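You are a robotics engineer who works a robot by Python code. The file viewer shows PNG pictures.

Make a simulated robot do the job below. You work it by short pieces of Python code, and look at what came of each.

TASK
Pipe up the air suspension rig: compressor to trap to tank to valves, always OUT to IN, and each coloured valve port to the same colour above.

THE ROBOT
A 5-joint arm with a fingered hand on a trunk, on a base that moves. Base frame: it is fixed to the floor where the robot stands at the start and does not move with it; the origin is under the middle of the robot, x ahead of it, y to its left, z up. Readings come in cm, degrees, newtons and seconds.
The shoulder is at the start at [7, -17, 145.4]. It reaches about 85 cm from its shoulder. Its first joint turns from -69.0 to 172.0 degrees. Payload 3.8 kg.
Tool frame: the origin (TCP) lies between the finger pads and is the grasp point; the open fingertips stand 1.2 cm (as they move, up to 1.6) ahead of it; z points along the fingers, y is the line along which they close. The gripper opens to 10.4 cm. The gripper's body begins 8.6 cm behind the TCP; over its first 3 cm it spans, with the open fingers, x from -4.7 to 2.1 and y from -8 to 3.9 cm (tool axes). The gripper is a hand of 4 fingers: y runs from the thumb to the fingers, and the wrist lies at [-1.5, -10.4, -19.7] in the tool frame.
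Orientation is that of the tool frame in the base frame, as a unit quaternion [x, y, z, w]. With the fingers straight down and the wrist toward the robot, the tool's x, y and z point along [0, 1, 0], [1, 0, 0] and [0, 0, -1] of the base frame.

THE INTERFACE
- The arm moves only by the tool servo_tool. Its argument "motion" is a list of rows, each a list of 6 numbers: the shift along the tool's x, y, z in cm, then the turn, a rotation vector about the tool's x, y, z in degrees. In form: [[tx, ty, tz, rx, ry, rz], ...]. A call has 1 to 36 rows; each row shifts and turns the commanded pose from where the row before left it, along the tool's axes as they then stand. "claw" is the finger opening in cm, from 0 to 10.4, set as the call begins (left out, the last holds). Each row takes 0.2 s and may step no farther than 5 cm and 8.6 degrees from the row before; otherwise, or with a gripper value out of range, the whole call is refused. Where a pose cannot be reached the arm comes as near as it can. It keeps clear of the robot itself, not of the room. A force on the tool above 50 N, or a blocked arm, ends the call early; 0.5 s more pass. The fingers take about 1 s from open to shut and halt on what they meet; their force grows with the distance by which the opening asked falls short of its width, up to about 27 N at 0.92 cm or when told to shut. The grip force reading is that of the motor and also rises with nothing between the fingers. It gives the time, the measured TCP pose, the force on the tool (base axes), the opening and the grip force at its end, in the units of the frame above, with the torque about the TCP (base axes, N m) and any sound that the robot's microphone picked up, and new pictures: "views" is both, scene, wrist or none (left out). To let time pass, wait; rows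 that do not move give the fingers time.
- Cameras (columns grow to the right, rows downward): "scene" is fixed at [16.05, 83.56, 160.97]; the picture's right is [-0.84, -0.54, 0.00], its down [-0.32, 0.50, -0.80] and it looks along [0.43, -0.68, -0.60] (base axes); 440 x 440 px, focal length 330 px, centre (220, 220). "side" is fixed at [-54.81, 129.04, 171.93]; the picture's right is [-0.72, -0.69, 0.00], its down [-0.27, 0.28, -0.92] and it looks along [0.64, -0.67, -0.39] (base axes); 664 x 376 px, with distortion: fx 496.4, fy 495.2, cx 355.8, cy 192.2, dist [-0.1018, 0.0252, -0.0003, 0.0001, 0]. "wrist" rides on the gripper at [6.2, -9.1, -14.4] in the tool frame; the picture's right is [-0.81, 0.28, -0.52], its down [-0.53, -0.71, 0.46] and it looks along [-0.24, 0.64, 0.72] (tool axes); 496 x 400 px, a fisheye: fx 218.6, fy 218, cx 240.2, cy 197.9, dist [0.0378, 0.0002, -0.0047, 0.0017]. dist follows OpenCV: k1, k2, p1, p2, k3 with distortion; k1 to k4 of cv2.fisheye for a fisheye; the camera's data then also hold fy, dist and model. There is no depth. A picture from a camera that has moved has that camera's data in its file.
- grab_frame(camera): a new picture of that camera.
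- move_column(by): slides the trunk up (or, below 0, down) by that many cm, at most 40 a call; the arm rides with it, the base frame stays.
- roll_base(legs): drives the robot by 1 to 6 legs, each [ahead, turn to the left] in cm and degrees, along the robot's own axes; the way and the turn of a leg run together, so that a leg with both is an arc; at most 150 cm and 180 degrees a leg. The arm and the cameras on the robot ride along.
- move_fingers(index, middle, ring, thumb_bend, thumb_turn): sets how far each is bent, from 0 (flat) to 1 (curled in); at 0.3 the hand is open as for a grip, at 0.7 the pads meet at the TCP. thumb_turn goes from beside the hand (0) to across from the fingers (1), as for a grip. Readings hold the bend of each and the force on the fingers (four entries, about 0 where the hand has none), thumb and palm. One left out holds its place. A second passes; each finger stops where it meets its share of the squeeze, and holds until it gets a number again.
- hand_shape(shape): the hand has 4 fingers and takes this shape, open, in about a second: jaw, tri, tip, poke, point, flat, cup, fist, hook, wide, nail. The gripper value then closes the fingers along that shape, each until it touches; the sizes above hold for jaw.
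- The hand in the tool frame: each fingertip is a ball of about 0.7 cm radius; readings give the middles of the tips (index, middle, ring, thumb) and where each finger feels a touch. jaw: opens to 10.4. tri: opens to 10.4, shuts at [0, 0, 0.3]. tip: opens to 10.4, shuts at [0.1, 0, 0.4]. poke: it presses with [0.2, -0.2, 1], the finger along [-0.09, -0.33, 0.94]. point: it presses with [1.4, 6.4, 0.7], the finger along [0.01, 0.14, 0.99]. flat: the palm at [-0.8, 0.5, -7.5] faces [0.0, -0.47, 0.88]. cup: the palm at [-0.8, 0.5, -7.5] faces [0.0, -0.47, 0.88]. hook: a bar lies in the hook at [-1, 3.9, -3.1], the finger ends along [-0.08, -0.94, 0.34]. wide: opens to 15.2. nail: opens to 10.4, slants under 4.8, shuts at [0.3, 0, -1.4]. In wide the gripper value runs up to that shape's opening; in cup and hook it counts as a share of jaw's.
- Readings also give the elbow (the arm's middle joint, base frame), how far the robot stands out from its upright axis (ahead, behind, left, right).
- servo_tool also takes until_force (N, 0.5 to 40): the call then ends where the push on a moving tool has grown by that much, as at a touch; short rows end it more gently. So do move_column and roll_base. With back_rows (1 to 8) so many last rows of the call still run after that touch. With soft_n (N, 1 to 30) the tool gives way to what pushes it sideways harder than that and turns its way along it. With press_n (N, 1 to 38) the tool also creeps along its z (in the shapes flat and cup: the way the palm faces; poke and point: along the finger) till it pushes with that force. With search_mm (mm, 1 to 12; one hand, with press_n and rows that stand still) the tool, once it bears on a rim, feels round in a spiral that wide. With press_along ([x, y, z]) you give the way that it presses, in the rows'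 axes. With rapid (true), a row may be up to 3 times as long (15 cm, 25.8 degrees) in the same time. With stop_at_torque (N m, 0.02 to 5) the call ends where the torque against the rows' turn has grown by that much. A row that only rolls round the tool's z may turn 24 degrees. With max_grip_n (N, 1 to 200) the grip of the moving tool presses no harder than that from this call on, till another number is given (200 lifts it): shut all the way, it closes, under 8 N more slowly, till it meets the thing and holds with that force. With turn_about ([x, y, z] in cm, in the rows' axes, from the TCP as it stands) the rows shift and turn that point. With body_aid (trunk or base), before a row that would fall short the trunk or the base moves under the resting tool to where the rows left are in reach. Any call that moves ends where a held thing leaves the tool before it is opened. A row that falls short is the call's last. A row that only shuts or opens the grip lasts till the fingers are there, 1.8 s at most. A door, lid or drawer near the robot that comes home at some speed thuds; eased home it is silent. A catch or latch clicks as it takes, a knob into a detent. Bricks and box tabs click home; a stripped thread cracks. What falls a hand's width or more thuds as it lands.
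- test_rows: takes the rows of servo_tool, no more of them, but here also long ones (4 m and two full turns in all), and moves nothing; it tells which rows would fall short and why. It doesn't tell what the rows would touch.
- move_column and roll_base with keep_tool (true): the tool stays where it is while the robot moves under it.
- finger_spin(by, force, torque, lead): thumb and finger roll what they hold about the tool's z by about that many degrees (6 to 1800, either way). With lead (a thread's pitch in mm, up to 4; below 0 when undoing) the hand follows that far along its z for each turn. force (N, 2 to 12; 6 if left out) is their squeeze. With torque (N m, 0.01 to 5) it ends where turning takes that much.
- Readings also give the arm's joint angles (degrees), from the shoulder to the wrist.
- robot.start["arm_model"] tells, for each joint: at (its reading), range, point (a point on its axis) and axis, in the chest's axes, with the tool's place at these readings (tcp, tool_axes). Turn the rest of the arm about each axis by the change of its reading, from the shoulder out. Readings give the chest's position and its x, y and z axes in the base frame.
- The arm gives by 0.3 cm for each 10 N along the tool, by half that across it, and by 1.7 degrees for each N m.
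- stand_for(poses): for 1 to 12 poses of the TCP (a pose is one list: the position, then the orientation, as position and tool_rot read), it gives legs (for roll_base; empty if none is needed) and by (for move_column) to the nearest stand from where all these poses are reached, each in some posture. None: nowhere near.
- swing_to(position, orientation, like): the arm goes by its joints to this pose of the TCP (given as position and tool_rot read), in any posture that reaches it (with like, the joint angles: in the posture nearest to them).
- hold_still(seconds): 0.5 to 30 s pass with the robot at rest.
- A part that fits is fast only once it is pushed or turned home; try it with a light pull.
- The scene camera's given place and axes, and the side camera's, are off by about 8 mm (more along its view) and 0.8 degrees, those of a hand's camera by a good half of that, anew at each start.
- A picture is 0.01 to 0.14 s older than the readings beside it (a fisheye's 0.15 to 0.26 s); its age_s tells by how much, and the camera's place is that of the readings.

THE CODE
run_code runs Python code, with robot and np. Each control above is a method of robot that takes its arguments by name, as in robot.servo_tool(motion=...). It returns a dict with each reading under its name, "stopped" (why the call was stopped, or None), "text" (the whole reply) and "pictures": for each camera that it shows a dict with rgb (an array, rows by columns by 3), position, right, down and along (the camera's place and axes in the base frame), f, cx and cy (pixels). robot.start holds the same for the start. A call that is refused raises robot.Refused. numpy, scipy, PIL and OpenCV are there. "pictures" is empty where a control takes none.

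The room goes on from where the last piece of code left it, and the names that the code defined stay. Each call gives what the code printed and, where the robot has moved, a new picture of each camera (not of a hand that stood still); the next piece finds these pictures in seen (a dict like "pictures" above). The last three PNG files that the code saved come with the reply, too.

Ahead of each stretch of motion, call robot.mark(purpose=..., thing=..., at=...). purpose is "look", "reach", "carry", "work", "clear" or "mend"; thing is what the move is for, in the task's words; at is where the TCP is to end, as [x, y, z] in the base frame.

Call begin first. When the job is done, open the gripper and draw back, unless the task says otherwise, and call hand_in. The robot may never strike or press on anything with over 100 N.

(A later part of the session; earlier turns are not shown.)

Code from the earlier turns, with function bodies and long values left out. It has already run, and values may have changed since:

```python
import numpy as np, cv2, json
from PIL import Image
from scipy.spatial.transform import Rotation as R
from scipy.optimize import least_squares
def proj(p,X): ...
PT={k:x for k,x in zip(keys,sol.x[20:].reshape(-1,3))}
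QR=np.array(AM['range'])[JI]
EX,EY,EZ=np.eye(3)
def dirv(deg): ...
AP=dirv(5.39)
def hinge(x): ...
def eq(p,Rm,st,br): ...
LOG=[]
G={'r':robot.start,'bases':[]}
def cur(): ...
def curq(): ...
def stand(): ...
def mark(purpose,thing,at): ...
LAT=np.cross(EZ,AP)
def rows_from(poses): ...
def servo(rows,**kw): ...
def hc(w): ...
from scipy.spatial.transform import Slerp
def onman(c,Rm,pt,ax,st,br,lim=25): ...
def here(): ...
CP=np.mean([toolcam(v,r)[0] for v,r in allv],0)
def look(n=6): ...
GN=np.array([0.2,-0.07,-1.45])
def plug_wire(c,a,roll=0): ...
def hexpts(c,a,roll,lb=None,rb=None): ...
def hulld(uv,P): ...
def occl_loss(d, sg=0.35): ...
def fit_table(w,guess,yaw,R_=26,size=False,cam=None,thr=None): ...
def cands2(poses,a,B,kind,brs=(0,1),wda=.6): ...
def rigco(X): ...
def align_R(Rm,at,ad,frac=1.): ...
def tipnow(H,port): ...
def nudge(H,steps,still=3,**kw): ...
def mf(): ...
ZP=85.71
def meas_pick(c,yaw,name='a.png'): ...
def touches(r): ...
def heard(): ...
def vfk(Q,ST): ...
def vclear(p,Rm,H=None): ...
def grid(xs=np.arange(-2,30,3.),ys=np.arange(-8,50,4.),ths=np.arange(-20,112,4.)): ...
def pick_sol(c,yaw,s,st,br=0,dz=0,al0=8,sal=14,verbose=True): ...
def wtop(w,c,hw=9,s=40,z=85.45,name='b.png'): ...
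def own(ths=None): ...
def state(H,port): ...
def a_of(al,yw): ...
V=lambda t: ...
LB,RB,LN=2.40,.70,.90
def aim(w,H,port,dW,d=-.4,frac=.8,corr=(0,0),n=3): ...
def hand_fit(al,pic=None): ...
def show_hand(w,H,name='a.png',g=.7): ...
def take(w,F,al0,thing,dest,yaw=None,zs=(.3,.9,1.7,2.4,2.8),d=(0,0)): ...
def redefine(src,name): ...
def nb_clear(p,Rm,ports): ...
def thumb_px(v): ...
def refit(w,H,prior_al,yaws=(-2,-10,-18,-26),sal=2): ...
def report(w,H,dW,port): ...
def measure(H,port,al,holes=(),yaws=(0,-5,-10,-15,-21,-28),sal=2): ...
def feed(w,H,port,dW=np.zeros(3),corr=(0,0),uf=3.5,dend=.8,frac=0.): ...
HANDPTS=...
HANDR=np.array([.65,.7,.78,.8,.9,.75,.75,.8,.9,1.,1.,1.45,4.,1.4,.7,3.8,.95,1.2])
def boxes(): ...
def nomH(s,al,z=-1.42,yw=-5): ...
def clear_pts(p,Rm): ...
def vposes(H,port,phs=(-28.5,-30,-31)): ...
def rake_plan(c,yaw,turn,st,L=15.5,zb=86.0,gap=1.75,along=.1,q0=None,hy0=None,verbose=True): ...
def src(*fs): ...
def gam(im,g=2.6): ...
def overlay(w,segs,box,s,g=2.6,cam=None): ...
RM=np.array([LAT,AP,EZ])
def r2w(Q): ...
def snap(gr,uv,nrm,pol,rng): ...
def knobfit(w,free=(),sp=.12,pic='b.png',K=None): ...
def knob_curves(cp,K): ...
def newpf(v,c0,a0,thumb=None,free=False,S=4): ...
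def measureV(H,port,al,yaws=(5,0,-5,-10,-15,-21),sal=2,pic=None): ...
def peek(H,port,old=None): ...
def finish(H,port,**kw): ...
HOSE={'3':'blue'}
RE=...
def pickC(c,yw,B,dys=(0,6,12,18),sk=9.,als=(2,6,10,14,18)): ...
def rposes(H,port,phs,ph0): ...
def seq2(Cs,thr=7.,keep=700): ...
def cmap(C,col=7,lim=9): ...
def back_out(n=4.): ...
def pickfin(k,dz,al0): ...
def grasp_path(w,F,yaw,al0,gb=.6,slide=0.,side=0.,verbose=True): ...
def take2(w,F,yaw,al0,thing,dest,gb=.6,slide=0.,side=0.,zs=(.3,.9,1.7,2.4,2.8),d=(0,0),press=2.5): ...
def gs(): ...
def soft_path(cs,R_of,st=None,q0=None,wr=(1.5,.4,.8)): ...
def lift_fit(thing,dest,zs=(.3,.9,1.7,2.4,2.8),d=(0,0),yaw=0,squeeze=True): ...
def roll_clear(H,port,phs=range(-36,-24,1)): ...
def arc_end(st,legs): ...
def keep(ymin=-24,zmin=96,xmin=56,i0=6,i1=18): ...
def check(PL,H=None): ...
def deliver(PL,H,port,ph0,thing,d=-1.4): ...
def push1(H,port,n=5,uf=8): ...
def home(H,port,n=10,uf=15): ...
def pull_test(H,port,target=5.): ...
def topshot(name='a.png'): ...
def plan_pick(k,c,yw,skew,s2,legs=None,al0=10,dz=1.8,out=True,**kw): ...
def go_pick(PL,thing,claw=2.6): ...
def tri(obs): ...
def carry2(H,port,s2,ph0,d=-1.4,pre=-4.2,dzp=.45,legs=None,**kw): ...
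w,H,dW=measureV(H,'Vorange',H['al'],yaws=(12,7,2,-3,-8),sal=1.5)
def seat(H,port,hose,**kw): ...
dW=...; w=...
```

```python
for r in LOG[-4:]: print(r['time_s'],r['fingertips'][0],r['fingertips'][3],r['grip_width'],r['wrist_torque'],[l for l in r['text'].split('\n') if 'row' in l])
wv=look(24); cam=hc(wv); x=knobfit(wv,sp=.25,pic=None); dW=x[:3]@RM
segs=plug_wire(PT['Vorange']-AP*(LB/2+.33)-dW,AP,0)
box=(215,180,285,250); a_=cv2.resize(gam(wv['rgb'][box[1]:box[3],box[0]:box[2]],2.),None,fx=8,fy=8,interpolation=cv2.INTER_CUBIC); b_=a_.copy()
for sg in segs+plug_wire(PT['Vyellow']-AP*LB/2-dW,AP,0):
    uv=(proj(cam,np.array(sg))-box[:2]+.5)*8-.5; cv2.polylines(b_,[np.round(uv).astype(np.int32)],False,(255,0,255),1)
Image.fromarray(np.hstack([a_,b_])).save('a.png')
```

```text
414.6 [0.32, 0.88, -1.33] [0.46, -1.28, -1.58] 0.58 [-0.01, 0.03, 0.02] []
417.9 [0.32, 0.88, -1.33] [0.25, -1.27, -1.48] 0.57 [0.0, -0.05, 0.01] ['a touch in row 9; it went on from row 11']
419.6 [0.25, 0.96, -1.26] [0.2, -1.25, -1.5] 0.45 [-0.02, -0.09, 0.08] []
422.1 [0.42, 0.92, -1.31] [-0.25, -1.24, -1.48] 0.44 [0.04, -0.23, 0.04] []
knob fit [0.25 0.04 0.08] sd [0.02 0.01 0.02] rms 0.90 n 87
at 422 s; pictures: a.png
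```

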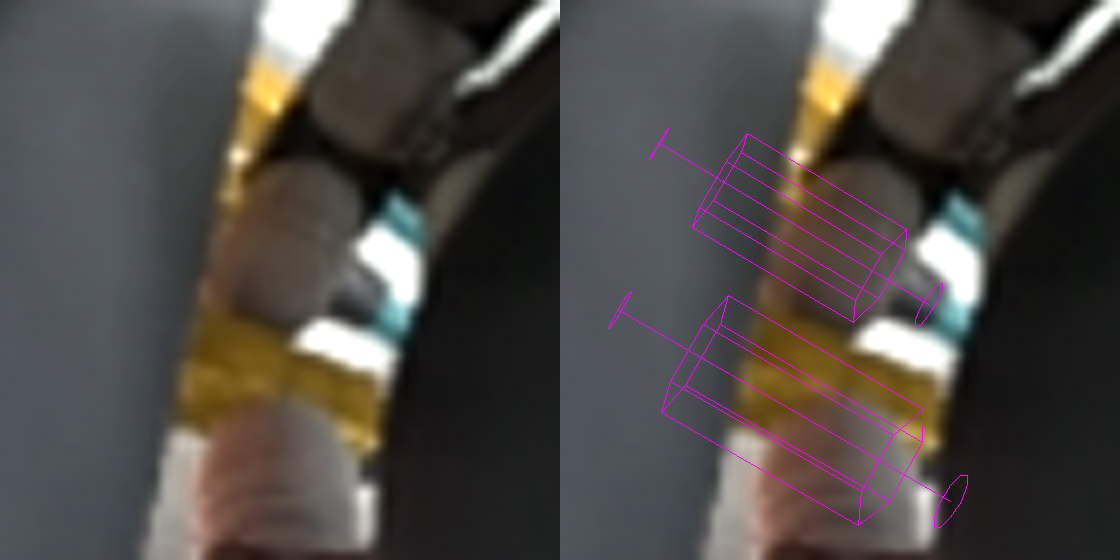

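```python
def seatview(port,depth,others=(),name='a.png',n=16):
    wv=look(n); cam=hc(wv); x=knobfit(wv,sp=.25,pic=None); dW=x[:3]@RM
    box=(210,180,280,250); a_=cv2.resize(gam(wv['rgb'][box[1]:box[3],box[0]:box[2]],1.7),None,fx=8,fy=8,interpolation=cv2.INTER_CUBIC); b_=a_.copy()
    for sg in plug_wire(PT[port]-AP*(LB/2+LN-depth)-dW,AP,0)+sum([plug_wire(PT[o]-AP*LB/2-dW,AP,0) for o in others],[]):
        uv=(proj(cam,np.array(sg))-box[:2]+.5)*8-.5; cv2.polylines(b_,[np.round(uv).astype(np.int32)],False,(255,0,255),1)
    Image.fromarray(np.hstack([a_,b_])).save(name); r=G['r']; m=(np.array(touches(r)[0])+touches(r)[3])/2 if touches(r)[0] and touches(r)[3] else GN
    print('pinch mid rel. port',np.round(rigco(wv['tp']+wv['tR']@m+dW)-rigco(PT[port]),2),r['fingertips'][0],r['fingertips'][3]); return wv,dW
mark('mend','straighten the plug in the orange valve port',cur()[0]-.4*AP-.25*EZ)
nudge(H,[(0,-.35,-.03),(.03,-.65,-.15),(.05,-.75,-.27)],still=2); state(H,'Vorange'); w,dW=seatview('Vorange',.45,['Vyellow'])
```

```text
t 423.2 None | tip [0.04 1.02 0.15] F lat/in/up [-3.4 -8.   6.2] gf 26.8 w 0.46 [] [0.16, 0.47, -1.03] [-0.38, -0.7, -0.99]
knob fit [0.24 0.14 0.06] sd [0.02 0.01 0.02] rms 0.79 n 88
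pinch mid rel. port [-0.06 -1.81  0.15] [0.46, 1.01, -1.29] [-0.23, -1.17, -1.53]
at 423 s; pictures: scene, wrist, side, a.png
```

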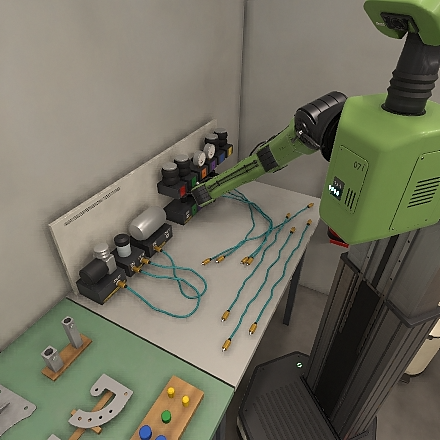

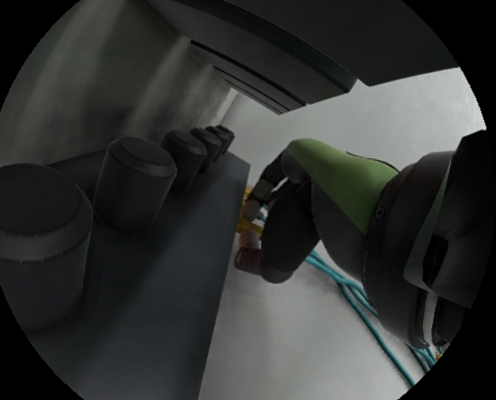

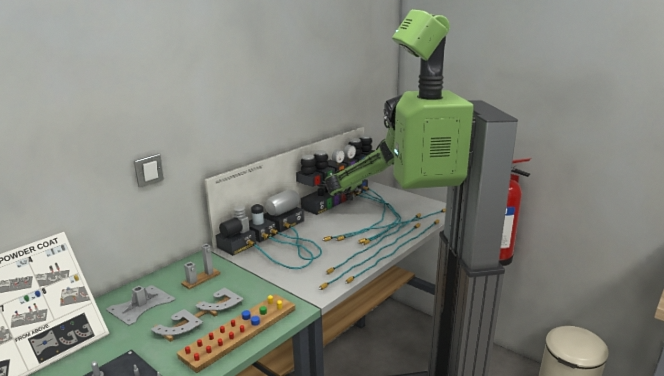

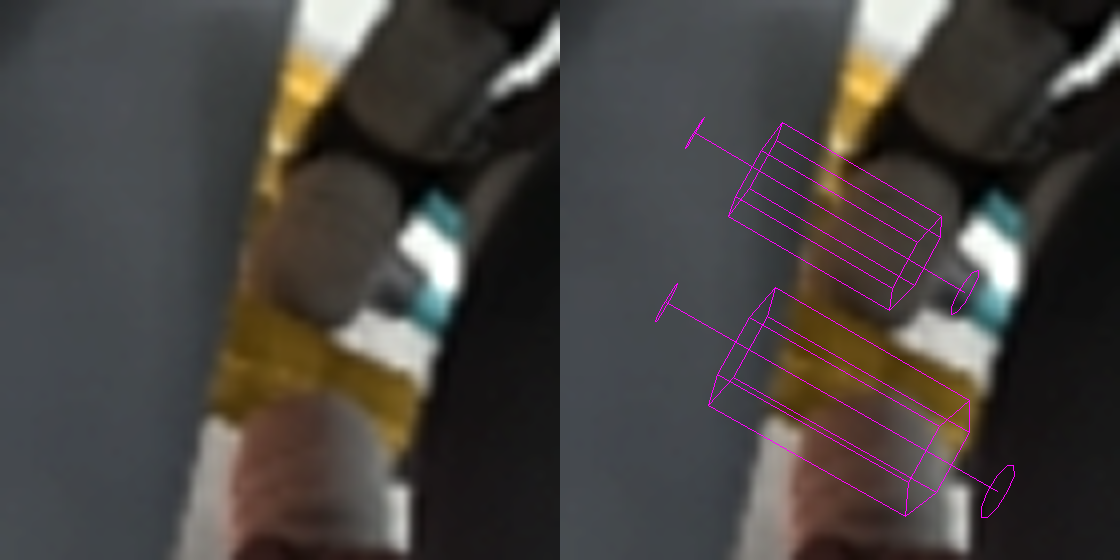

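```python
for r in LOG[-4:]:
    T=np.array(r['wrist_torque']); f=np.array(r['force']); Rm=R.from_quat(r['tool_rot']).as_matrix(); m=np.array([0,-.15,-.95]); 
    print(r['time_s'],'F',np.round(RM@f,1),'Fmean',np.round(RM@np.array(r['mean force']),1),'T',np.round(RM@T,2),'T about pinch',np.round(RM@(T-np.cross(Rm@m/100,np.array(r['mean force']))),2),r['finger forces'])
print(clear_pts(*here())); p,Rm=here(); print('roll',np.degrees(np.arcsin(Rm[2,1])), nb_clear(p,Rm,['Vyellow']), HANDPTS[:6],HANDR[:6])
```

```text
417.9 F [-2.5 -2.2  0.9] Fmean [-1.4 -0.8  0.8] T [-0.05 -0.    0.01] T about pinch [-0.05 -0.02  0.  ] [15.2, 0.0, 0.0, 0.0, 13.1, 0.1]
419.6 F [-0.2 -8.7 -0.4] Fmean [ 0.1 -8.7 -0.1] T [-0.09 -0.03  0.08] T about pinch [-0.02 -0.03  0.03] [25.1, 0.0, 0.0, 0.0, 26.2, 0.0]
422.1 F [ -0.3 -19.2   3.1] Fmean [ -0.5 -19.7   2.9] T [-0.23  0.02  0.04] T about pinch [-0.09 -0.   -0.07] [28.8, 0.0, 0.1, 0.0, 30.8, 0.0]
423.2 F [-2.4 -7.8  7. ] Fmean [-3.4 -8.   6.2] T [-0.15  0.09 -0.04] T about pinch [-0.1   0.03 -0.09] [32.6, 0.0, 0.0, 0.0, 27.9, 0.0]
rig 0.76 (pt 3) table 0.67 (pt 2)
roll 29.430011768792653 2.212635667400696 [[ 0.35  0.85 -1.35]
 [ 0.25 -1.3  -1.52]
 [ 0.2  -3.35 -1.5 ]
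 [ 0.4   2.6  -2.6 ]
 [ 0.6   4.6  -4.6 ]
 [-0.9   1.   -3.1 ]] [0.65 0.7  0.78 0.8  0.9  0.75]
at 423 s; pictures: none, as the robot has not moved
```

```python
def reaim(H,port,dW,yw,mid,dd=0.,off=(0,0),al=None,n=3,frac=1.):
    """turn the hand about the pinch so that the in-hand direction yw lies along the port, with the pinch on the port's axis"""
    p0,R0=here(); st=stand(); a=a_of(H['al'] if al is None else al,yw); R1=align_R(R0,a,AP,frac); m0=p0+R0@mid
    e=rigco(m0+dW)-rigco(PT[port]); m1=m0+(off[0]-e[0])*LAT+(off[1]-e[2])*EZ+dd*AP; sl=Slerp([0,1],R.from_matrix([R0,R1]))
    return [(p0,R0)]+[onman(m0+(m1-m0)*u,sl(u).as_matrix(),mid,AP,st,0)[:2] for u in np.linspace(0,1,n+1)[1:]],a
mid=np.array([-.05,-.13,-.95]); dWn=w['tp']+w['tR']@mid+dW-(lambda p,Rm:p+Rm@mid)(*here())
for yw in(0,-4,-8,-12):
    ps,a=reaim(H,'Vorange',dWn,yw,mid); p,Rm=ps[-1]; p2,R2,_=onman(p+Rm@mid+.8*AP,Rm,mid,AP,stand(),0)
    print(yw,'roll %.1f'%np.degrees(np.arcsin(Rm[2,1])),clear_pts(p+dWn,Rm),'|',clear_pts(p2+dWn,R2),np.round(rigco(p2+dWn+R2@CP),1),np.round(eq(p2,R2,stand(),0)[1]))
print(HANDPTS[9:14],HANDR[9:14])
```

```text
0 roll 29.3 rig 0.60 (pt 11) table 0.72 (pt 2) | rig -0.05 (pt 0) table 0.76 (pt 2) [-3.7  3.4 95.8] [-16.  50.  64. -92. 133.]
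-4 roll 29.1 rig 0.43 (pt 11) table 0.74 (pt 2) | rig -0.24 (pt 2) table 0.77 (pt 2) [-4.   4.  95.9] [-14.  50.  61. -93. 135.]
-8 roll 28.9 rig 0.23 (pt 12) table 0.75 (pt 2) | rig -0.57 (pt 12) table 0.79 (pt 2) [-4.3  4.6 96.1] [-11.  49.  59. -95. 137.]
-12 roll 28.5 rig -0.52 (pt 12) table 0.78 (pt 2) | rig -1.32 (pt 12) table 0.82 (pt 2) [-4.7  5.1 96.3] [ -9.  49.  56. -95. 139.]
[[ -3.8  -2.  -10. ]
 [  1.3   3.   -8.6]
 [  6.4  -9.6 -15. ]
 [ -1.5 -10.4 -19.7]
 [  0.   -4.6  -6.5]] [1.   1.   1.45 4.   1.4 ]
at 423 s; pictures: none, as the robot has not moved
```

```python
ps,a=reaim(H,'Vorange',dWn,-5,mid,dd=.1,off=(.0,.06))
servo(rows_from(ps)+[[0]*6]*2); H=dict(H,a=a,tip=mid+a*2.2,c=mid+a*.1,yaw=-5); state(H,'Vorange'); print(np.round(RM@G['r']['wrist_torque'],2)); w,dW=seatview('Vorange',.45,['Vyellow'])
```

```text
t 424.3 None | tip [0.17 0.39 0.09] F lat/in/up [-0.5 -8.9  3. ] gf 26.8 w 0.46 [] [0.19, 0.48, -0.89] [-0.22, -0.78, -1.03]
[-0.09  0.05  0.05]
knob fit [0.18 0.1  0.01] sd [0.04 0.01 0.02] rms 1.00 n 80
pinch mid rel. port [ 0.1  -1.67 -0.01] [0.46, 1.01, -1.29] [-0.23, -1.17, -1.53]
at 424 s; pictures: scene, wrist, side, a.png
```

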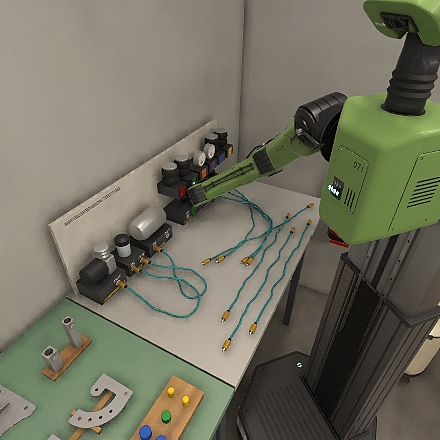

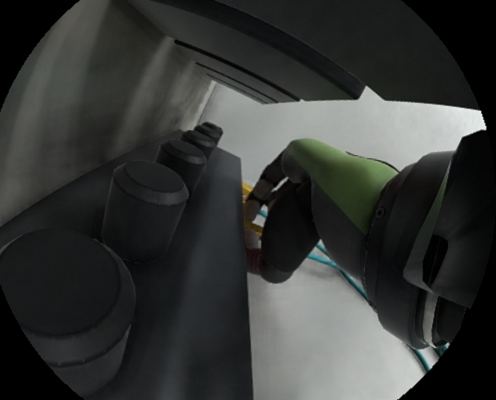

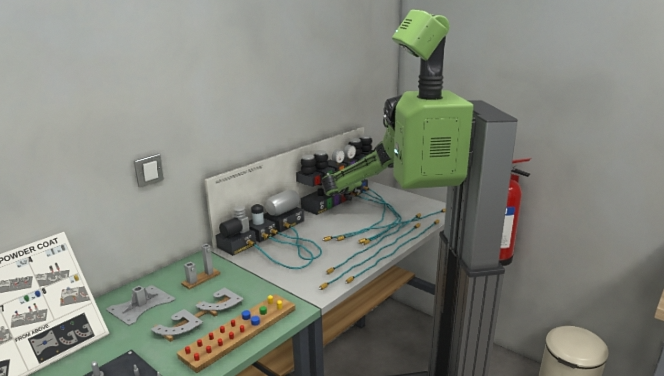

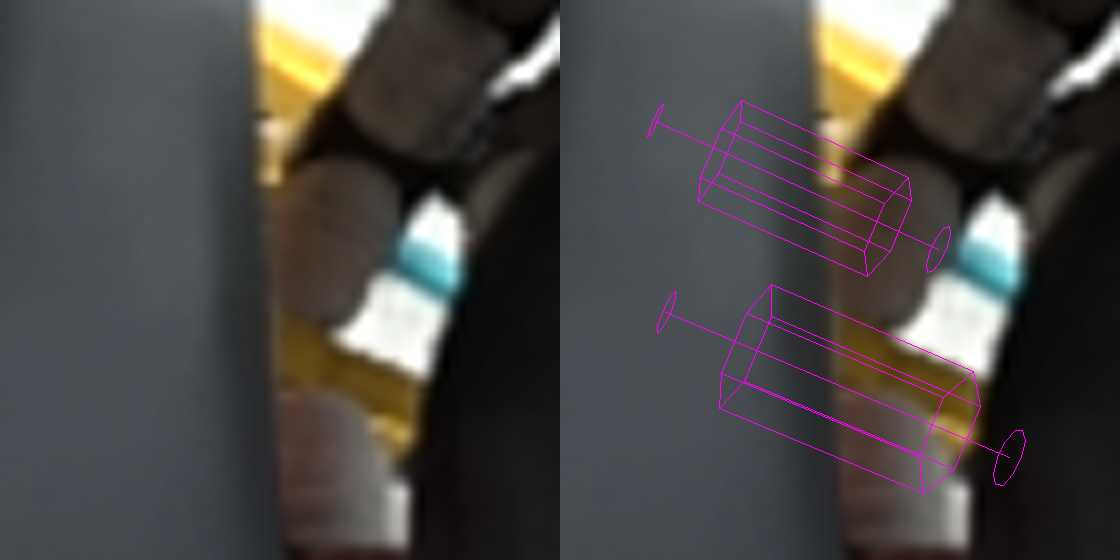

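```python
mark('work','press the plug home in the orange valve port',cur()[0]+.6*AP)
nudge(H,[(0,.125*i,.07*min(1,i/2)) for i in range(1,10)],still=2,until_force=14); state(H,'Vorange'); print(np.round(RM@G['r']['wrist_torque'],2)); ok=bool(heard()); w,dW=seatview('Vorange',.9,['Vyellow'])
```

```text
t 426.9 stopped in row 11: the force on the tool changed by as much as was asked; the commanded pose now lies on the row's line, as far along as the tool got | tip [0.09 0.76 0.04] F lat/in/up [  4.7 -17.8  -2.5] gf 26.9 w 0.46 ['heard: snap'] [0.23, 0.54, -0.9] [-0.1, -0.72, -0.96]
[-0.05 -0.04  0.05]
knob fit [0.14 0.12 0.08] sd [0.03 0.01 0.02] rms 0.88 n 75
pinch mid rel. port [-0.05 -1.14  0.06] [0.46, 1.01, -1.29] [-0.23, -1.17, -1.53]
at 427 s; pictures: scene, wrist, side, a.png
```

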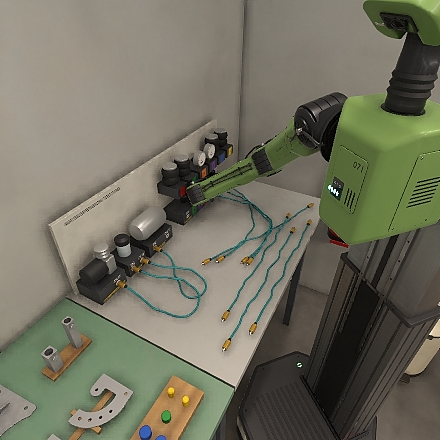

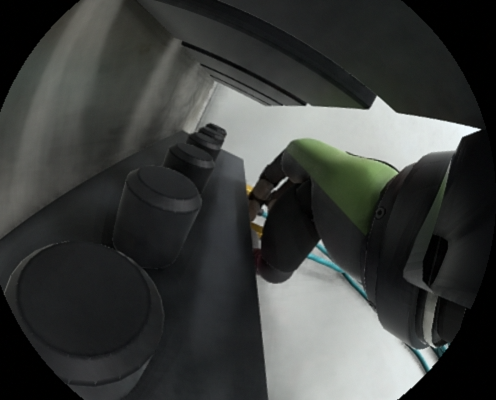

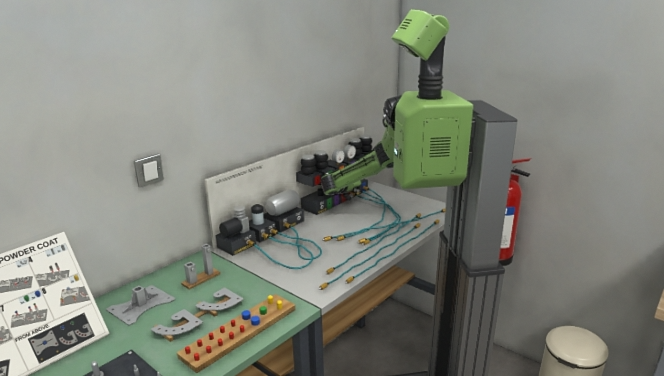

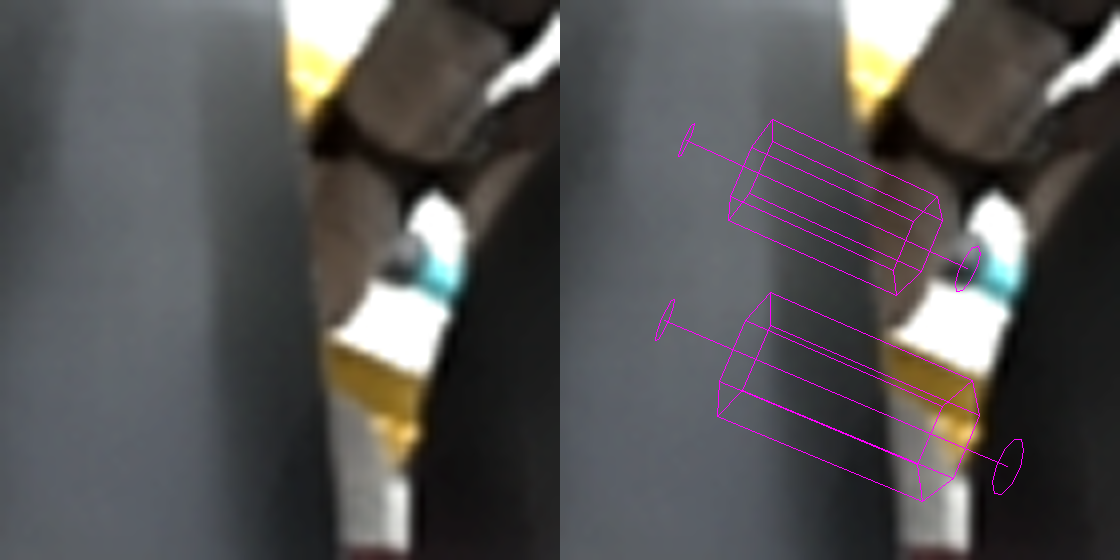

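```python
def mf():
    r=G['r']; f=np.array(r['force'] if r['stopped'] else r.get('mean force',r['force'])); return np.array([f@LAT,f@AP,f[2]])
print(mf())
print(finish(H,'Vorange',claw=2.2,back=1.6,up=.25)); HOSE['6']='orange'; sc=topshot()
```

```text
[ 1.68 -4.27  3.9 ]
t 428.4 None | tip [0.22 0.54 0.04] F lat/in/up [-0.8  4.3  2.2] gf 27.0 w 0.47 [] [0.24, 0.52, -0.88] [-0.24, -0.75, -1.08]
t 430.7 stop None p [ 81.14 -14.4   87.03] F [0.3, -0.4, 0.7] T [0.05, 0.01, -0.02] w 2.31 gf 0.0 q [-18.2  49.5  67.4 -98.3 138. ] st [ 19.07  16.29  53.98 136.31] fkerr [ 0.14 -0.04 -0.05] [ 0.01 -0.06 -0.  ]
   > joints allow a turn about the tool's z of: [0.0, 0.0]
True
[(63.68, 19.95, 4.3), (60.42, 16.44, 4.2), (52.65, 12.17, 8.6), (51.81, -18.85, 2.1), (46.93, 34.5, 3.8), (47.0, -30.41, 3.8), (46.55, -11.23, 3.2), (43.25, -19.1, 3.0), (41.92, 41.88, 3.7), (38.61, 33.95, 3.7), (34.75, -18.62, 2.5)]
at 431 s; pictures: scene, wrist, side, a.png
```

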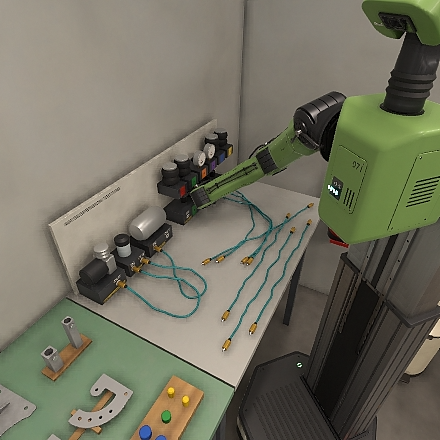

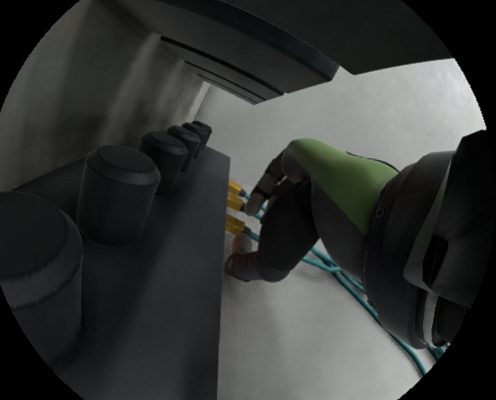

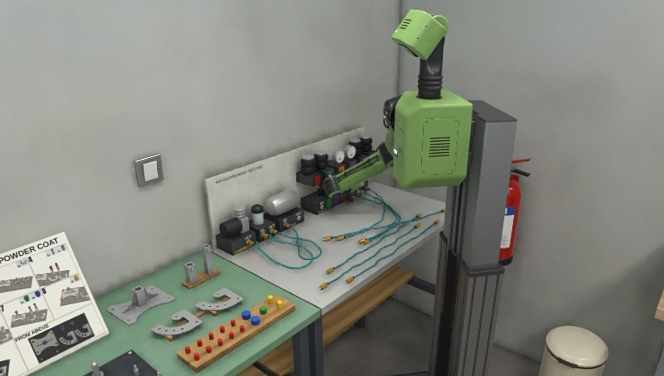

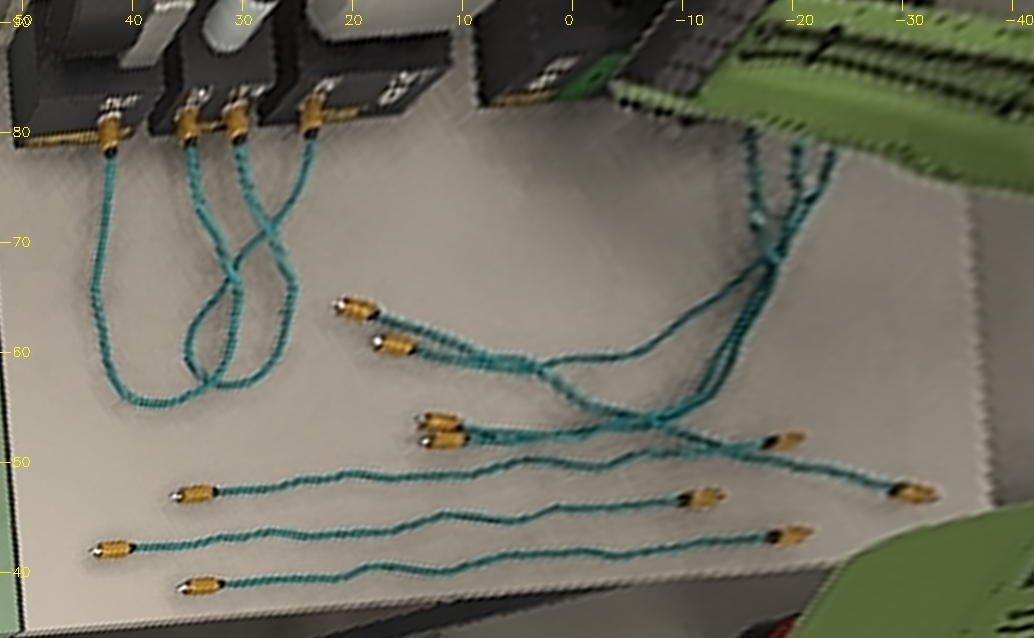

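```python
RE['7R']=(np.array([52.05,-19.1,ZP]),-85); RE['5R']=(np.array([47.2,-30.75,ZP]),-101)
def best_own(c,yw,ths=np.arange(-24,30,1.),dys=(0,4,8,12,16,20),als=(0,2,4,6,8,10,12,14),n=6,sk=12):
    C=pickC(c,yw,own(ths),dys=dys,als=als,sk=sk); C=C[np.argsort(C[:,7])]; print(np.round(C[:n],1)); return C
for k in('7R','5R','8R','9R'): print(k); C=best_own(*RE[k],n=3)
C=best_own(*RE['7R'])
```

```text
7R
[[  19.1   16.3    7.   146.5    8.    -0.5    0.     4.8    2.8   18.6   68.8 -105.8  162.    16. ]
 [  19.1   16.3    9.   147.5    8.    -0.5    0.     4.8    0.7   19.4   68.6 -103.   160.5   20. ]
 [  19.1   16.3    7.   146.     6.    -0.5    0.     5.4    1.7   19.1   71.5 -106.6  157.6   20. ]]
5R
[[  19.1   16.3   -9.   146.4    6.    -0.5    0.     2.6   21.    19.7   42.5  -98.5  159.    12. ]
 [  19.1   16.3   -8.   146.1    8.    -0.5    0.     2.7   18.8   20.3   46.   -99.8  161.    12. ]
 [  19.1   16.3  -11.   144.8    4.    -0.5    0.     2.7   21.4   19.1   46.5 -102.8  156.7   12. ]]
8R
Traceback (most recent call last):
  File "code260", line 4, in <module>
    for k in('7R','5R','8R','9R'): print(k); C=best_own(*RE[k],n=3)
                                               ~~~~~~~~^^^^^^^^^^^^
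  File "code260", line 3, in best_own
    C=pickC(c,yw,own(ths),dys=dys,als=als,sk=sk); C=C[np.argsort(C[:,7])]; print(np.round(C[:n],1)); return C
  File "code220", line 9, in pickC
    return np.vstack(Cs)
           ~~~~~~~~~^^^^
ValueError: need at least one array to concatenate
at 431 s; pictures: none, as the robot has not moved
```

```python
Hn=nomH(1,7,z=-1.0,yw=-2)
Bp=grid(xs=np.arange(7,24,2.),ys=np.arange(12.3,30,2.),ths=np.arange(-21,24,3.)); Bi=grid(xs=np.arange(7,24,2.),ys=np.arange(12.3,30,2.),ths=np.arange(24,76,3.))
PK={k:pickC(*RE[k],Bp,dys=(4,8,12,16),als=(2,5,8,11,14),sk=14) for k in('7R','5R','8R','9R')}
VI={n:cands2(vposes(Hn,n,phs=(-29,-31)),AP,Bi,'ins',brs=(0,),wda=1.6) for n in('Vred','Vpurple')}
VI['Vgreen']=cands2(rposes(Hn,'Vgreen',(-15,-16),-15.5),AP,Bi,'ins',brs=(0,),wda=1.6); VI['Vin']=cands2(rposes(Hn,'Vin',(-6,-4,-2,0),-3),AP,Bi,'ins',brs=(0,),wda=1.6)
SQ=seq2([PK['7R'],VI['Vred'],PK['5R'],VI['Vpurple'],PK['8R'],VI['Vgreen'],PK['9R'],VI['Vin']],keep=2500)
```

```text
total 49.8
[[  13.    12.3    6.   146.7    2.    -0.5    0.     3.4   18.6   14.3   49.8 -104.3  160.7   12. ]
 [  23.    14.3   69.   145.8    7.   -31.     0.     0.7  -17.6   38.7   46.2  -86.8  147.7   -0.8]
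 [  23.    14.3  -12.   146.5    5.    -0.5    0.     2.8   13.1   17.8   56.  -103.9  159.2   12. ]
 [  23.    14.3   69.   145.7    7.   -29.     0.     0.5  -16.    37.9   52.3  -92.6  147.6   -0.6]
 [  11.    26.3    0.   146.3    2.    -0.5    0.     2.1   19.5   16.6   48.  -102.8  157.1    8. ]
 [  11.    26.3   48.   135.1    7.   -15.     0.     1.6    5.3   48.2   55.5  -88.   119.7   -1.9]
 [  11.    26.3    3.   147.8   11.    -0.5    0.     1.2   11.2   24.2   49.3  -93.3  157.8   12. ]
 [  11.    26.3   42.   138.5    7.    -2.     0.     1.2   15.9   40.1   52.3  -83.6  114.5   -1.5]]
at 431 s; pictures: none, as the robot has not moved
```

```python
PL=plan_pick('7R',*RE['7R'],16,np.r_[stand()[:2],7,146.5],al0=8)
```

```text
al 8.0 s*ph -0.5 dyaw 0.0 cost 0.0 [   3.   19.   69. -106.  162.]
cost 61 legs [[0, -46.97992830900091]] qt [ -28.   53.   93. -108.  118.]
[[  80.3  -13.7   88.9    1.1    1.4  -78.   -57.4  -20.6   50.4   70.5  -99.6  131.6]
 [  78.8  -13.7   90.1    2.     2.5  -88.7  -54.2  -25.2   52.    76.7 -102.8  120.9]
 [  77.6  -12.4   91.3    2.9    3.7  -92.2  -52.1  -28.3   53.1   83.4 -106.4  115.5]
 [  77.5   -8.9   91.8    3.     4.4  -87.8  -55.5  -28.6   53.3   90.1 -108.1  115.9]
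 [  77.7   -6.7  101.9    3.8   14.6  -82.8  -58.9  -28.    52.9   93.  -107.7  118. ]
 [  72.7  -16.7  101.9    6.7   14.6  -93.1  -58.9  -28.    52.9   93.  -107.7  118. ]
 [  66.   -25.7  101.9   11.4   14.6 -103.3  -58.9  -28.    52.9   93.  -107.7  118. ]
 [  57.8  -33.3  101.9   12.4   14.6 -113.5  -58.9  -28.    52.9   93.  -107.7  118. ]
 [  48.4  -39.4  101.9    7.1   14.6 -123.7  -58.9  -28.    52.9   93.  -107.7  118. ]
 [  42.3  -42.2  101.9    4.8   14.6 -129.8  -58.9  -28.    52.9   93.  -107.7  118. ]
 [  45.9  -37.8   98.4    8.9   11.5 -113.6  -69.7  -19.6   45.3   91.1 -107.4  130.1]
 [  49.3  -32.8   95.2   14.     8.9  -86.5  -74.8  -11.9   37.5   88.  -107.4  142.1]
 [  52.   -26.8   92.    20.4    6.1  -66.1  -76.1   -4.7   29.2   83.1 -108.1  153.3]]
column moves (by, rig, table) [(np.float64(10.2), np.float64(3.0), np.float64(4.4)), (np.float64(0.0), np.float64(4.8), np.float64(14.6))]
at 431 s; pictures: none, as the robot has not moved
```

```python
w,F=go_pick(PL,'right end of the seventh hose',claw=2.2)
```

```text
rows 9 clear [0.64 0.89] every row is in reach
al 7.7 s*ph -0.5 dyaw -0.0 cost 0.0 [   3.   19.   69. -106.  162.]
rows 16 clear [20.12  1.75] every row is in reach
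t 440.9 stop None p [ 51.75 -18.64  85.85] F [1.1, -0.2, 0.4] T [0.0, -0.03, -0.01] w 2.31 gf 0.0 q [   1.4   19.1   74.3 -109.8  162. ] st [ 19.3   16.39   6.64 146.56] fkerr [-0.03 -0.14 -0.25] [ 0.06 -0.02  0.04]
   > mean force: [-0.17, -0.07, -0.25]
   > joints allow a turn about the tool's z of: [0.0, 0.0]
ff [0.1, 0.0, 0.0, 0.1, 0.1, 0.0] tips [[0.34, 1.94, -1.49], [-0.93, -0.34, -4.73], [-2.48, -0.61, -5.66], [0.14, -1.94, -1.47]] bend [0.72, 0.93, 0.95, 0.5, 1.0]
plug [ 51.59 -18.97  85.71] moved [-0.46  0.13  0.  ] yaw -78.2 inl 0.74
at 441 s; pictures: scene, wrist, side, a.png, b.png
```

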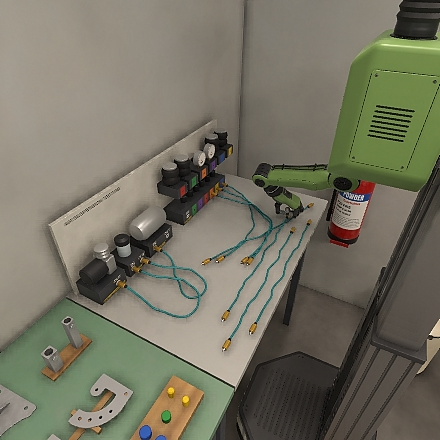

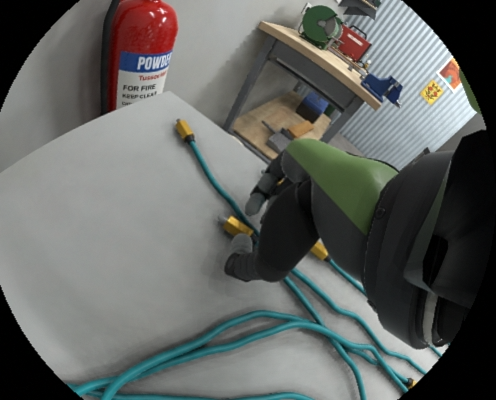

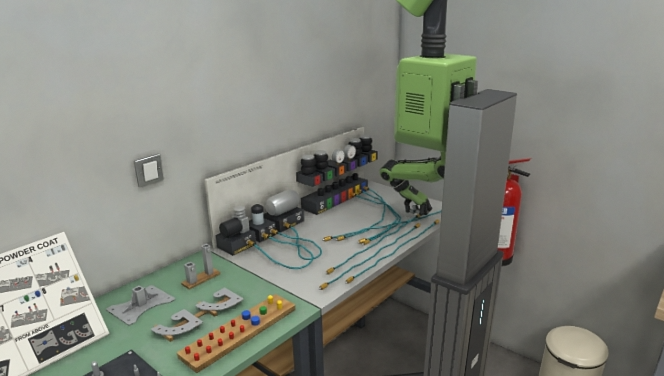

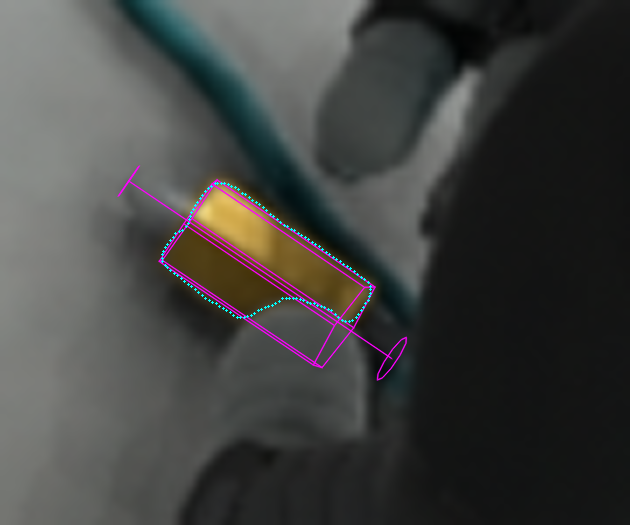

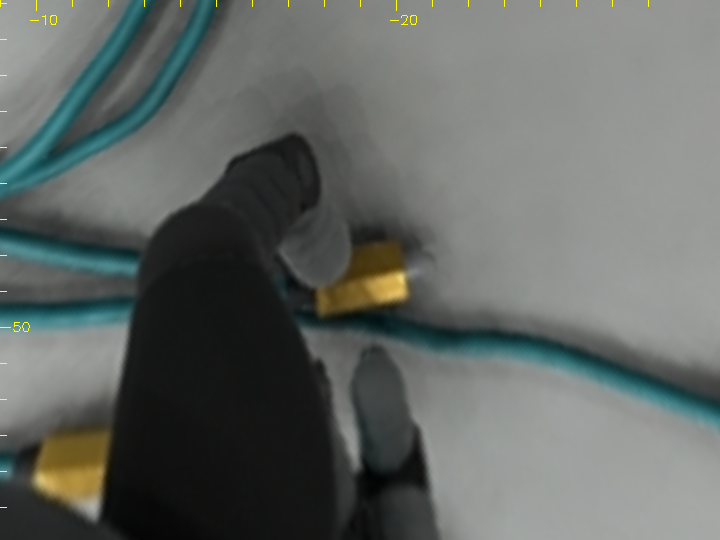

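```python
def pt_path(cs,pt,Rs,wr=(1.5,.4,.8)):
    st=stand(); q=curq(); Q=[]
    for c_,R_ in zip(cs,Rs):
        def f(q):
            p,Rm=vfk(q,st); return np.r_[(p[0]+Rm[0]@pt-c_)/.02,np.degrees(R.from_matrix(R_.T@Rm[0]).as_rotvec())*wr,hinge(4-np.minimum(q-QR[:,0],QR[:,1]-q))*2]
        q=least_squares(f,q,x_scale=10).x; Q.append(q)
    Q=np.array(Q); p,Rm=vfk(Q,st); cr,ct=vclear(p,Rm); print(np.round(np.c_[p+Rm@pt,np.degrees(np.arctan2(Rm[:,1,0],Rm[:,0,0])),np.degrees(np.arcsin(Rm[:,2,0])),np.degrees(np.arcsin(Rm[:,2,1])),ct.min(1),Q],1)); return list(zip(p,Rm))
IB=np.array([.3,1.92,-1.45]); p0,R0=here(); off=p0+R0@GN-(w['tp']+w['tR']@GN); off[2]=0
a=dirv(F['yaw']); l=dirv(F['yaw']+90); c=F['c']+off; c[2]=0; s0=c+2.12*a-1.25*l; b0=p0+R0@IB; pdir=dirv(F['yaw']+99)
cN=c+2.3*dirv(F['yaw']+95); yN=F['yaw']+9; o=pick_sol(np.r_[cN[:2],ZP],yN+5,1,stand(),al0=8); hv=o['p']+o['R']@IB+[0,0,1.6]
cs=[np.r_[(b0+.5*(s0-b0))[:2],b0[2]-.2],s0+EZ*86.8,s0+EZ*86.2,s0+.1*pdir+EZ*85.97]+[s0+u*pdir+EZ*85.95 for u in(.7,1.6,2.5,3.2)]+[s0+3.1*pdir+EZ*86.6,np.r_[(.6*(s0+3.1*pdir)+.4*hv)[:2],87.2],hv]
Rs=[Slerp([0,1],R.from_matrix([R0,o['R']]))(u).as_matrix() for u in(0,0,0,0,.2,.5,.8,1,1,1,1)]
ps=pt_path(cs,IB,Rs)
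```

```text
al 3.1 s*ph -0.5 dyaw -0.1 cost 0.1 [   6.   18.   66. -106.  155.]
[[  50.4  -20.3   87.3  -68.7    9.     0.7    1.5    2.3   19.8   72.  -108.1  161.5]
 [  50.8  -21.3   86.8  -68.7    9.3    0.7    1.     3.4   20.4   69.  -106.2  161. ]
 [  50.8  -21.3   86.2  -68.7    8.9    0.7    0.4    3.9   20.2   67.1 -104.9  160.8]
 [  50.9  -21.2   86.   -68.8    8.7    0.6    0.2    4.3   20.1   66.2 -104.4  160.7]
 [  51.4  -21.    85.9  -67.9    7.6    0.6    0.1    5.4   19.9   65.1 -104.3  159.1]
 [  52.3  -20.7   85.9  -66.5    5.9    0.6    0.2    7.    19.6   63.5 -104.2  156.8]
 [  53.1  -20.4   85.9  -65.1    4.2    0.5    0.2    8.6   19.4   61.8 -104.   154.4]
 [  53.8  -20.1   86.   -64.2    3.     0.5    0.2    9.9   19.2   60.3 -103.8  152.8]
 [  53.7  -20.2   86.6  -64.2    3.5    0.5    0.8    9.    19.4   62.8 -105.4  153.1]
 [  52.9  -19.6   87.2  -64.1    3.8    0.5    1.4    6.8   19.2   67.3 -107.6  154. ]
 [  51.8  -18.7   87.3  -64.1    3.9    0.5    1.6    4.3   18.6   71.1 -109.1  155. ]]
at 441 s; pictures: none, as the robot has not moved
```

```python
o=pick_sol(np.r_[cN[:2],ZP],yN+1,1,stand(),al0=8); hv=o['p']+o['R']@IB+[0,0,1.6]
cs[-2:]=[np.r_[(.6*(s0+3.1*pdir)+.4*hv)[:2],87.2],hv]; Rs=[Slerp([0,1],R.from_matrix([R0,o['R']]))(u).as_matrix() for u in(0,0,0,0,.2,.5,.8,1,1,1,1)]
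ps=pt_path(cs,IB,Rs); mark('work','part the seventh hose end from the fifth hose',ps[-1][0])
servo(rows_from([(p0,R0)]+ps)+[[0]*6]*2); gs()
w,F=meas_pick(np.r_[cN[:2],ZP],yN); wtop(w,F['c'],hw=10,s=36);
```

```text
al 5.5 s*ph -0.5 dyaw -0.0 cost 0.0 [   6.   18.   65. -106.  159.]
[[  50.4  -20.3   87.3  -68.7    9.     0.7    1.5    2.3   19.8   72.  -108.1  161.5]
 [  50.8  -21.3   86.8  -68.7    9.3    0.7    1.     3.4   20.4   69.  -106.2  161. ]
 [  50.8  -21.3   86.2  -68.7    8.9    0.7    0.4    3.9   20.2   67.1 -104.9  160.8]
 [  50.9  -21.2   86.   -68.8    8.7    0.6    0.2    4.3   20.1   66.2 -104.4  160.7]
 [  51.4  -21.    85.9  -68.6    8.1    0.6    0.1    5.5   19.9   64.9 -104.3  160. ]
 [  52.3  -20.7   85.9  -68.5    7.1    0.6    0.2    7.3   19.6   63.  -104.2  159.1]
 [  53.1  -20.4   85.9  -68.3    6.2    0.5    0.2    9.1   19.3   60.9 -104.   158.1]
 [  53.8  -20.1   86.   -68.2    5.5    0.5    0.2   10.6   19.    59.1 -103.8  157.4]
 [  53.7  -20.2   86.6  -68.1    5.9    0.5    0.8    9.7   19.3   61.7 -105.3  157.6]
 [  52.9  -19.5   87.2  -68.     6.3    0.5    1.4    7.4   19.    66.3 -107.7  158.5]
 [  51.7  -18.5   87.3  -68.     6.2    0.5    1.6    4.9   18.3   70.3 -109.3  159.6]]
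t 444.0 w 2.2 gf 0.1 touch None None F [-0.2 -0.2  0.2] tips [0.28, 1.78, -1.45] [0.14, -1.94, -1.47]
plug [ 52.53 -16.67  85.71] moved [-1.23  1.59  0.  ] yaw -77.7 inl 0.49
at 444 s; pictures: scene, wrist, side, a.png, b.png
```

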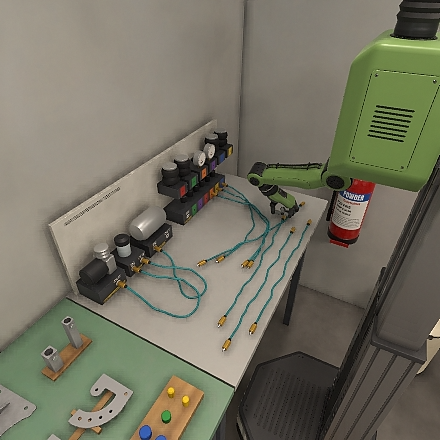

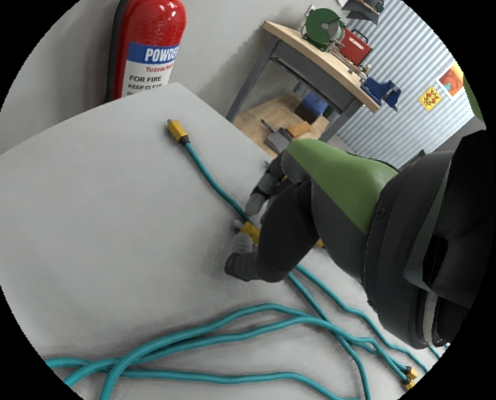

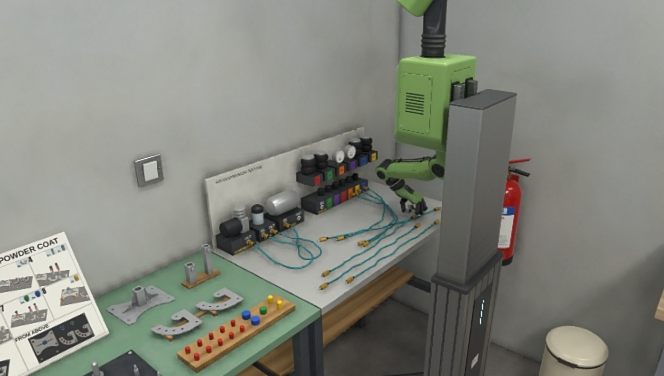

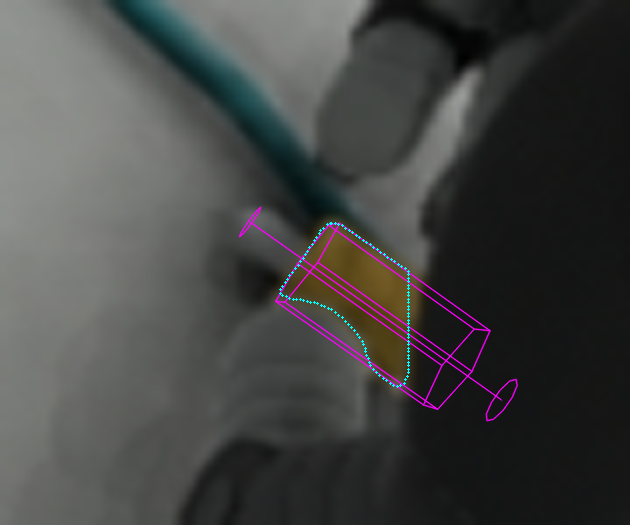

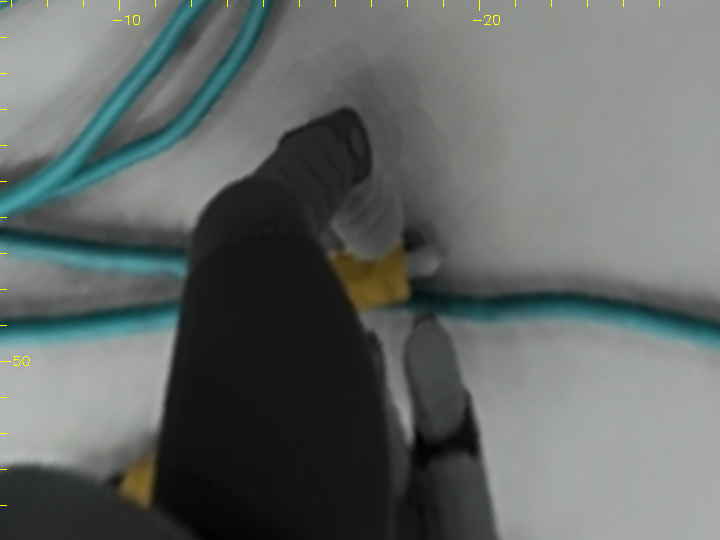

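```python
w1,F1=w,F; p0,R0=here(); off=p0+R0@GN-(w['tp']+w['tR']@GN); off[2]=0
o=pick_sol(np.array([52.7,-16.6,ZP])+off,-66,1,stand(),al0=8); tg=o['p']+o['R']@GN+[0,0,1.6]; c0=p0+R0@GN
ps=pt_path([c0+(tg-c0)*u for u in(.35,.8,1)],GN,[o['R']]*3); mark('reach','right end of the seventh hose',ps[-1][0])
servo(rows_from([(p0,R0)]+ps)+[[0]*6]*2)
w,F=meas_pick(np.array([52.53,-16.67,ZP]),-78); wtop(w,F['c'],hw=7,s=50);
def fit3(views,c,yaw):
    Ps=[(hc(v),fit_table(v,c,yaw,R_=30)['P']) for v in views]
    def un(x): return x[:3],np.r_[dirv(x[3])[:2]*np.cos(np.radians(x[4])),np.sin(np.radians(x[4]))]
    def f(x): return np.r_[np.concatenate([occl_loss(hulld(proj(cam,hexpts(*un(x),x[5])),P)) for cam,P in Ps]),(x[2]-86)/1.,x[4]/10]
    best=min((least_squares(f,[c[0]+dz*.7,c[1],c[2]+dz,yaw,pi,ro],x_scale=[1,1,1,20,20,30]) for dz in(0,.5) for pi in(0,-12) for ro in(0,30)),key=lambda s:s.cost)
    print(np.round(best.x,2),'cost %.1f'%best.cost,'sd',np.round(np.sqrt(np.diag(np.linalg.pinv(best.jac.T@best.jac))),2)); return best.x
x3=fit3([w],F['c'],F['yaw']); x3=fit3([w1,w],F['c'],F['yaw'])
```

```text
al 3.3 s*ph -0.5 dyaw -0.1 cost 0.1 [   4.   17.   70. -108.  158.]
[[  53.1  -17.1   87.3  -65.8    4.6    0.6    1.5    3.8   18.    72.1 -109.9  157.3]
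 [  52.6  -16.3   87.3  -65.9    4.2    0.5    1.5    3.    17.4   73.6 -110.8  157.7]
 [  52.4  -16.    87.3  -65.9    4.1    0.4    1.6    2.5   17.1   74.4 -111.1  157.9]]
plug [ 52.45 -16.8   85.71] moved [-0.08 -0.13  0.  ] yaw -76.1 inl 0.78
[ 52.26 -16.82  85.47 -76.66  -0.58  43.04] cost 40.8 sd [0.1  0.01 0.14 1.21 1.55 1.73]
[ 52.42 -16.77  85.66 -82.38  -6.53   7.59] cost 152.7 sd [0.02 0.01 0.02 1.23 1.71 1.04]
at 445 s; pictures: scene, wrist, side, a.png, b.png
```

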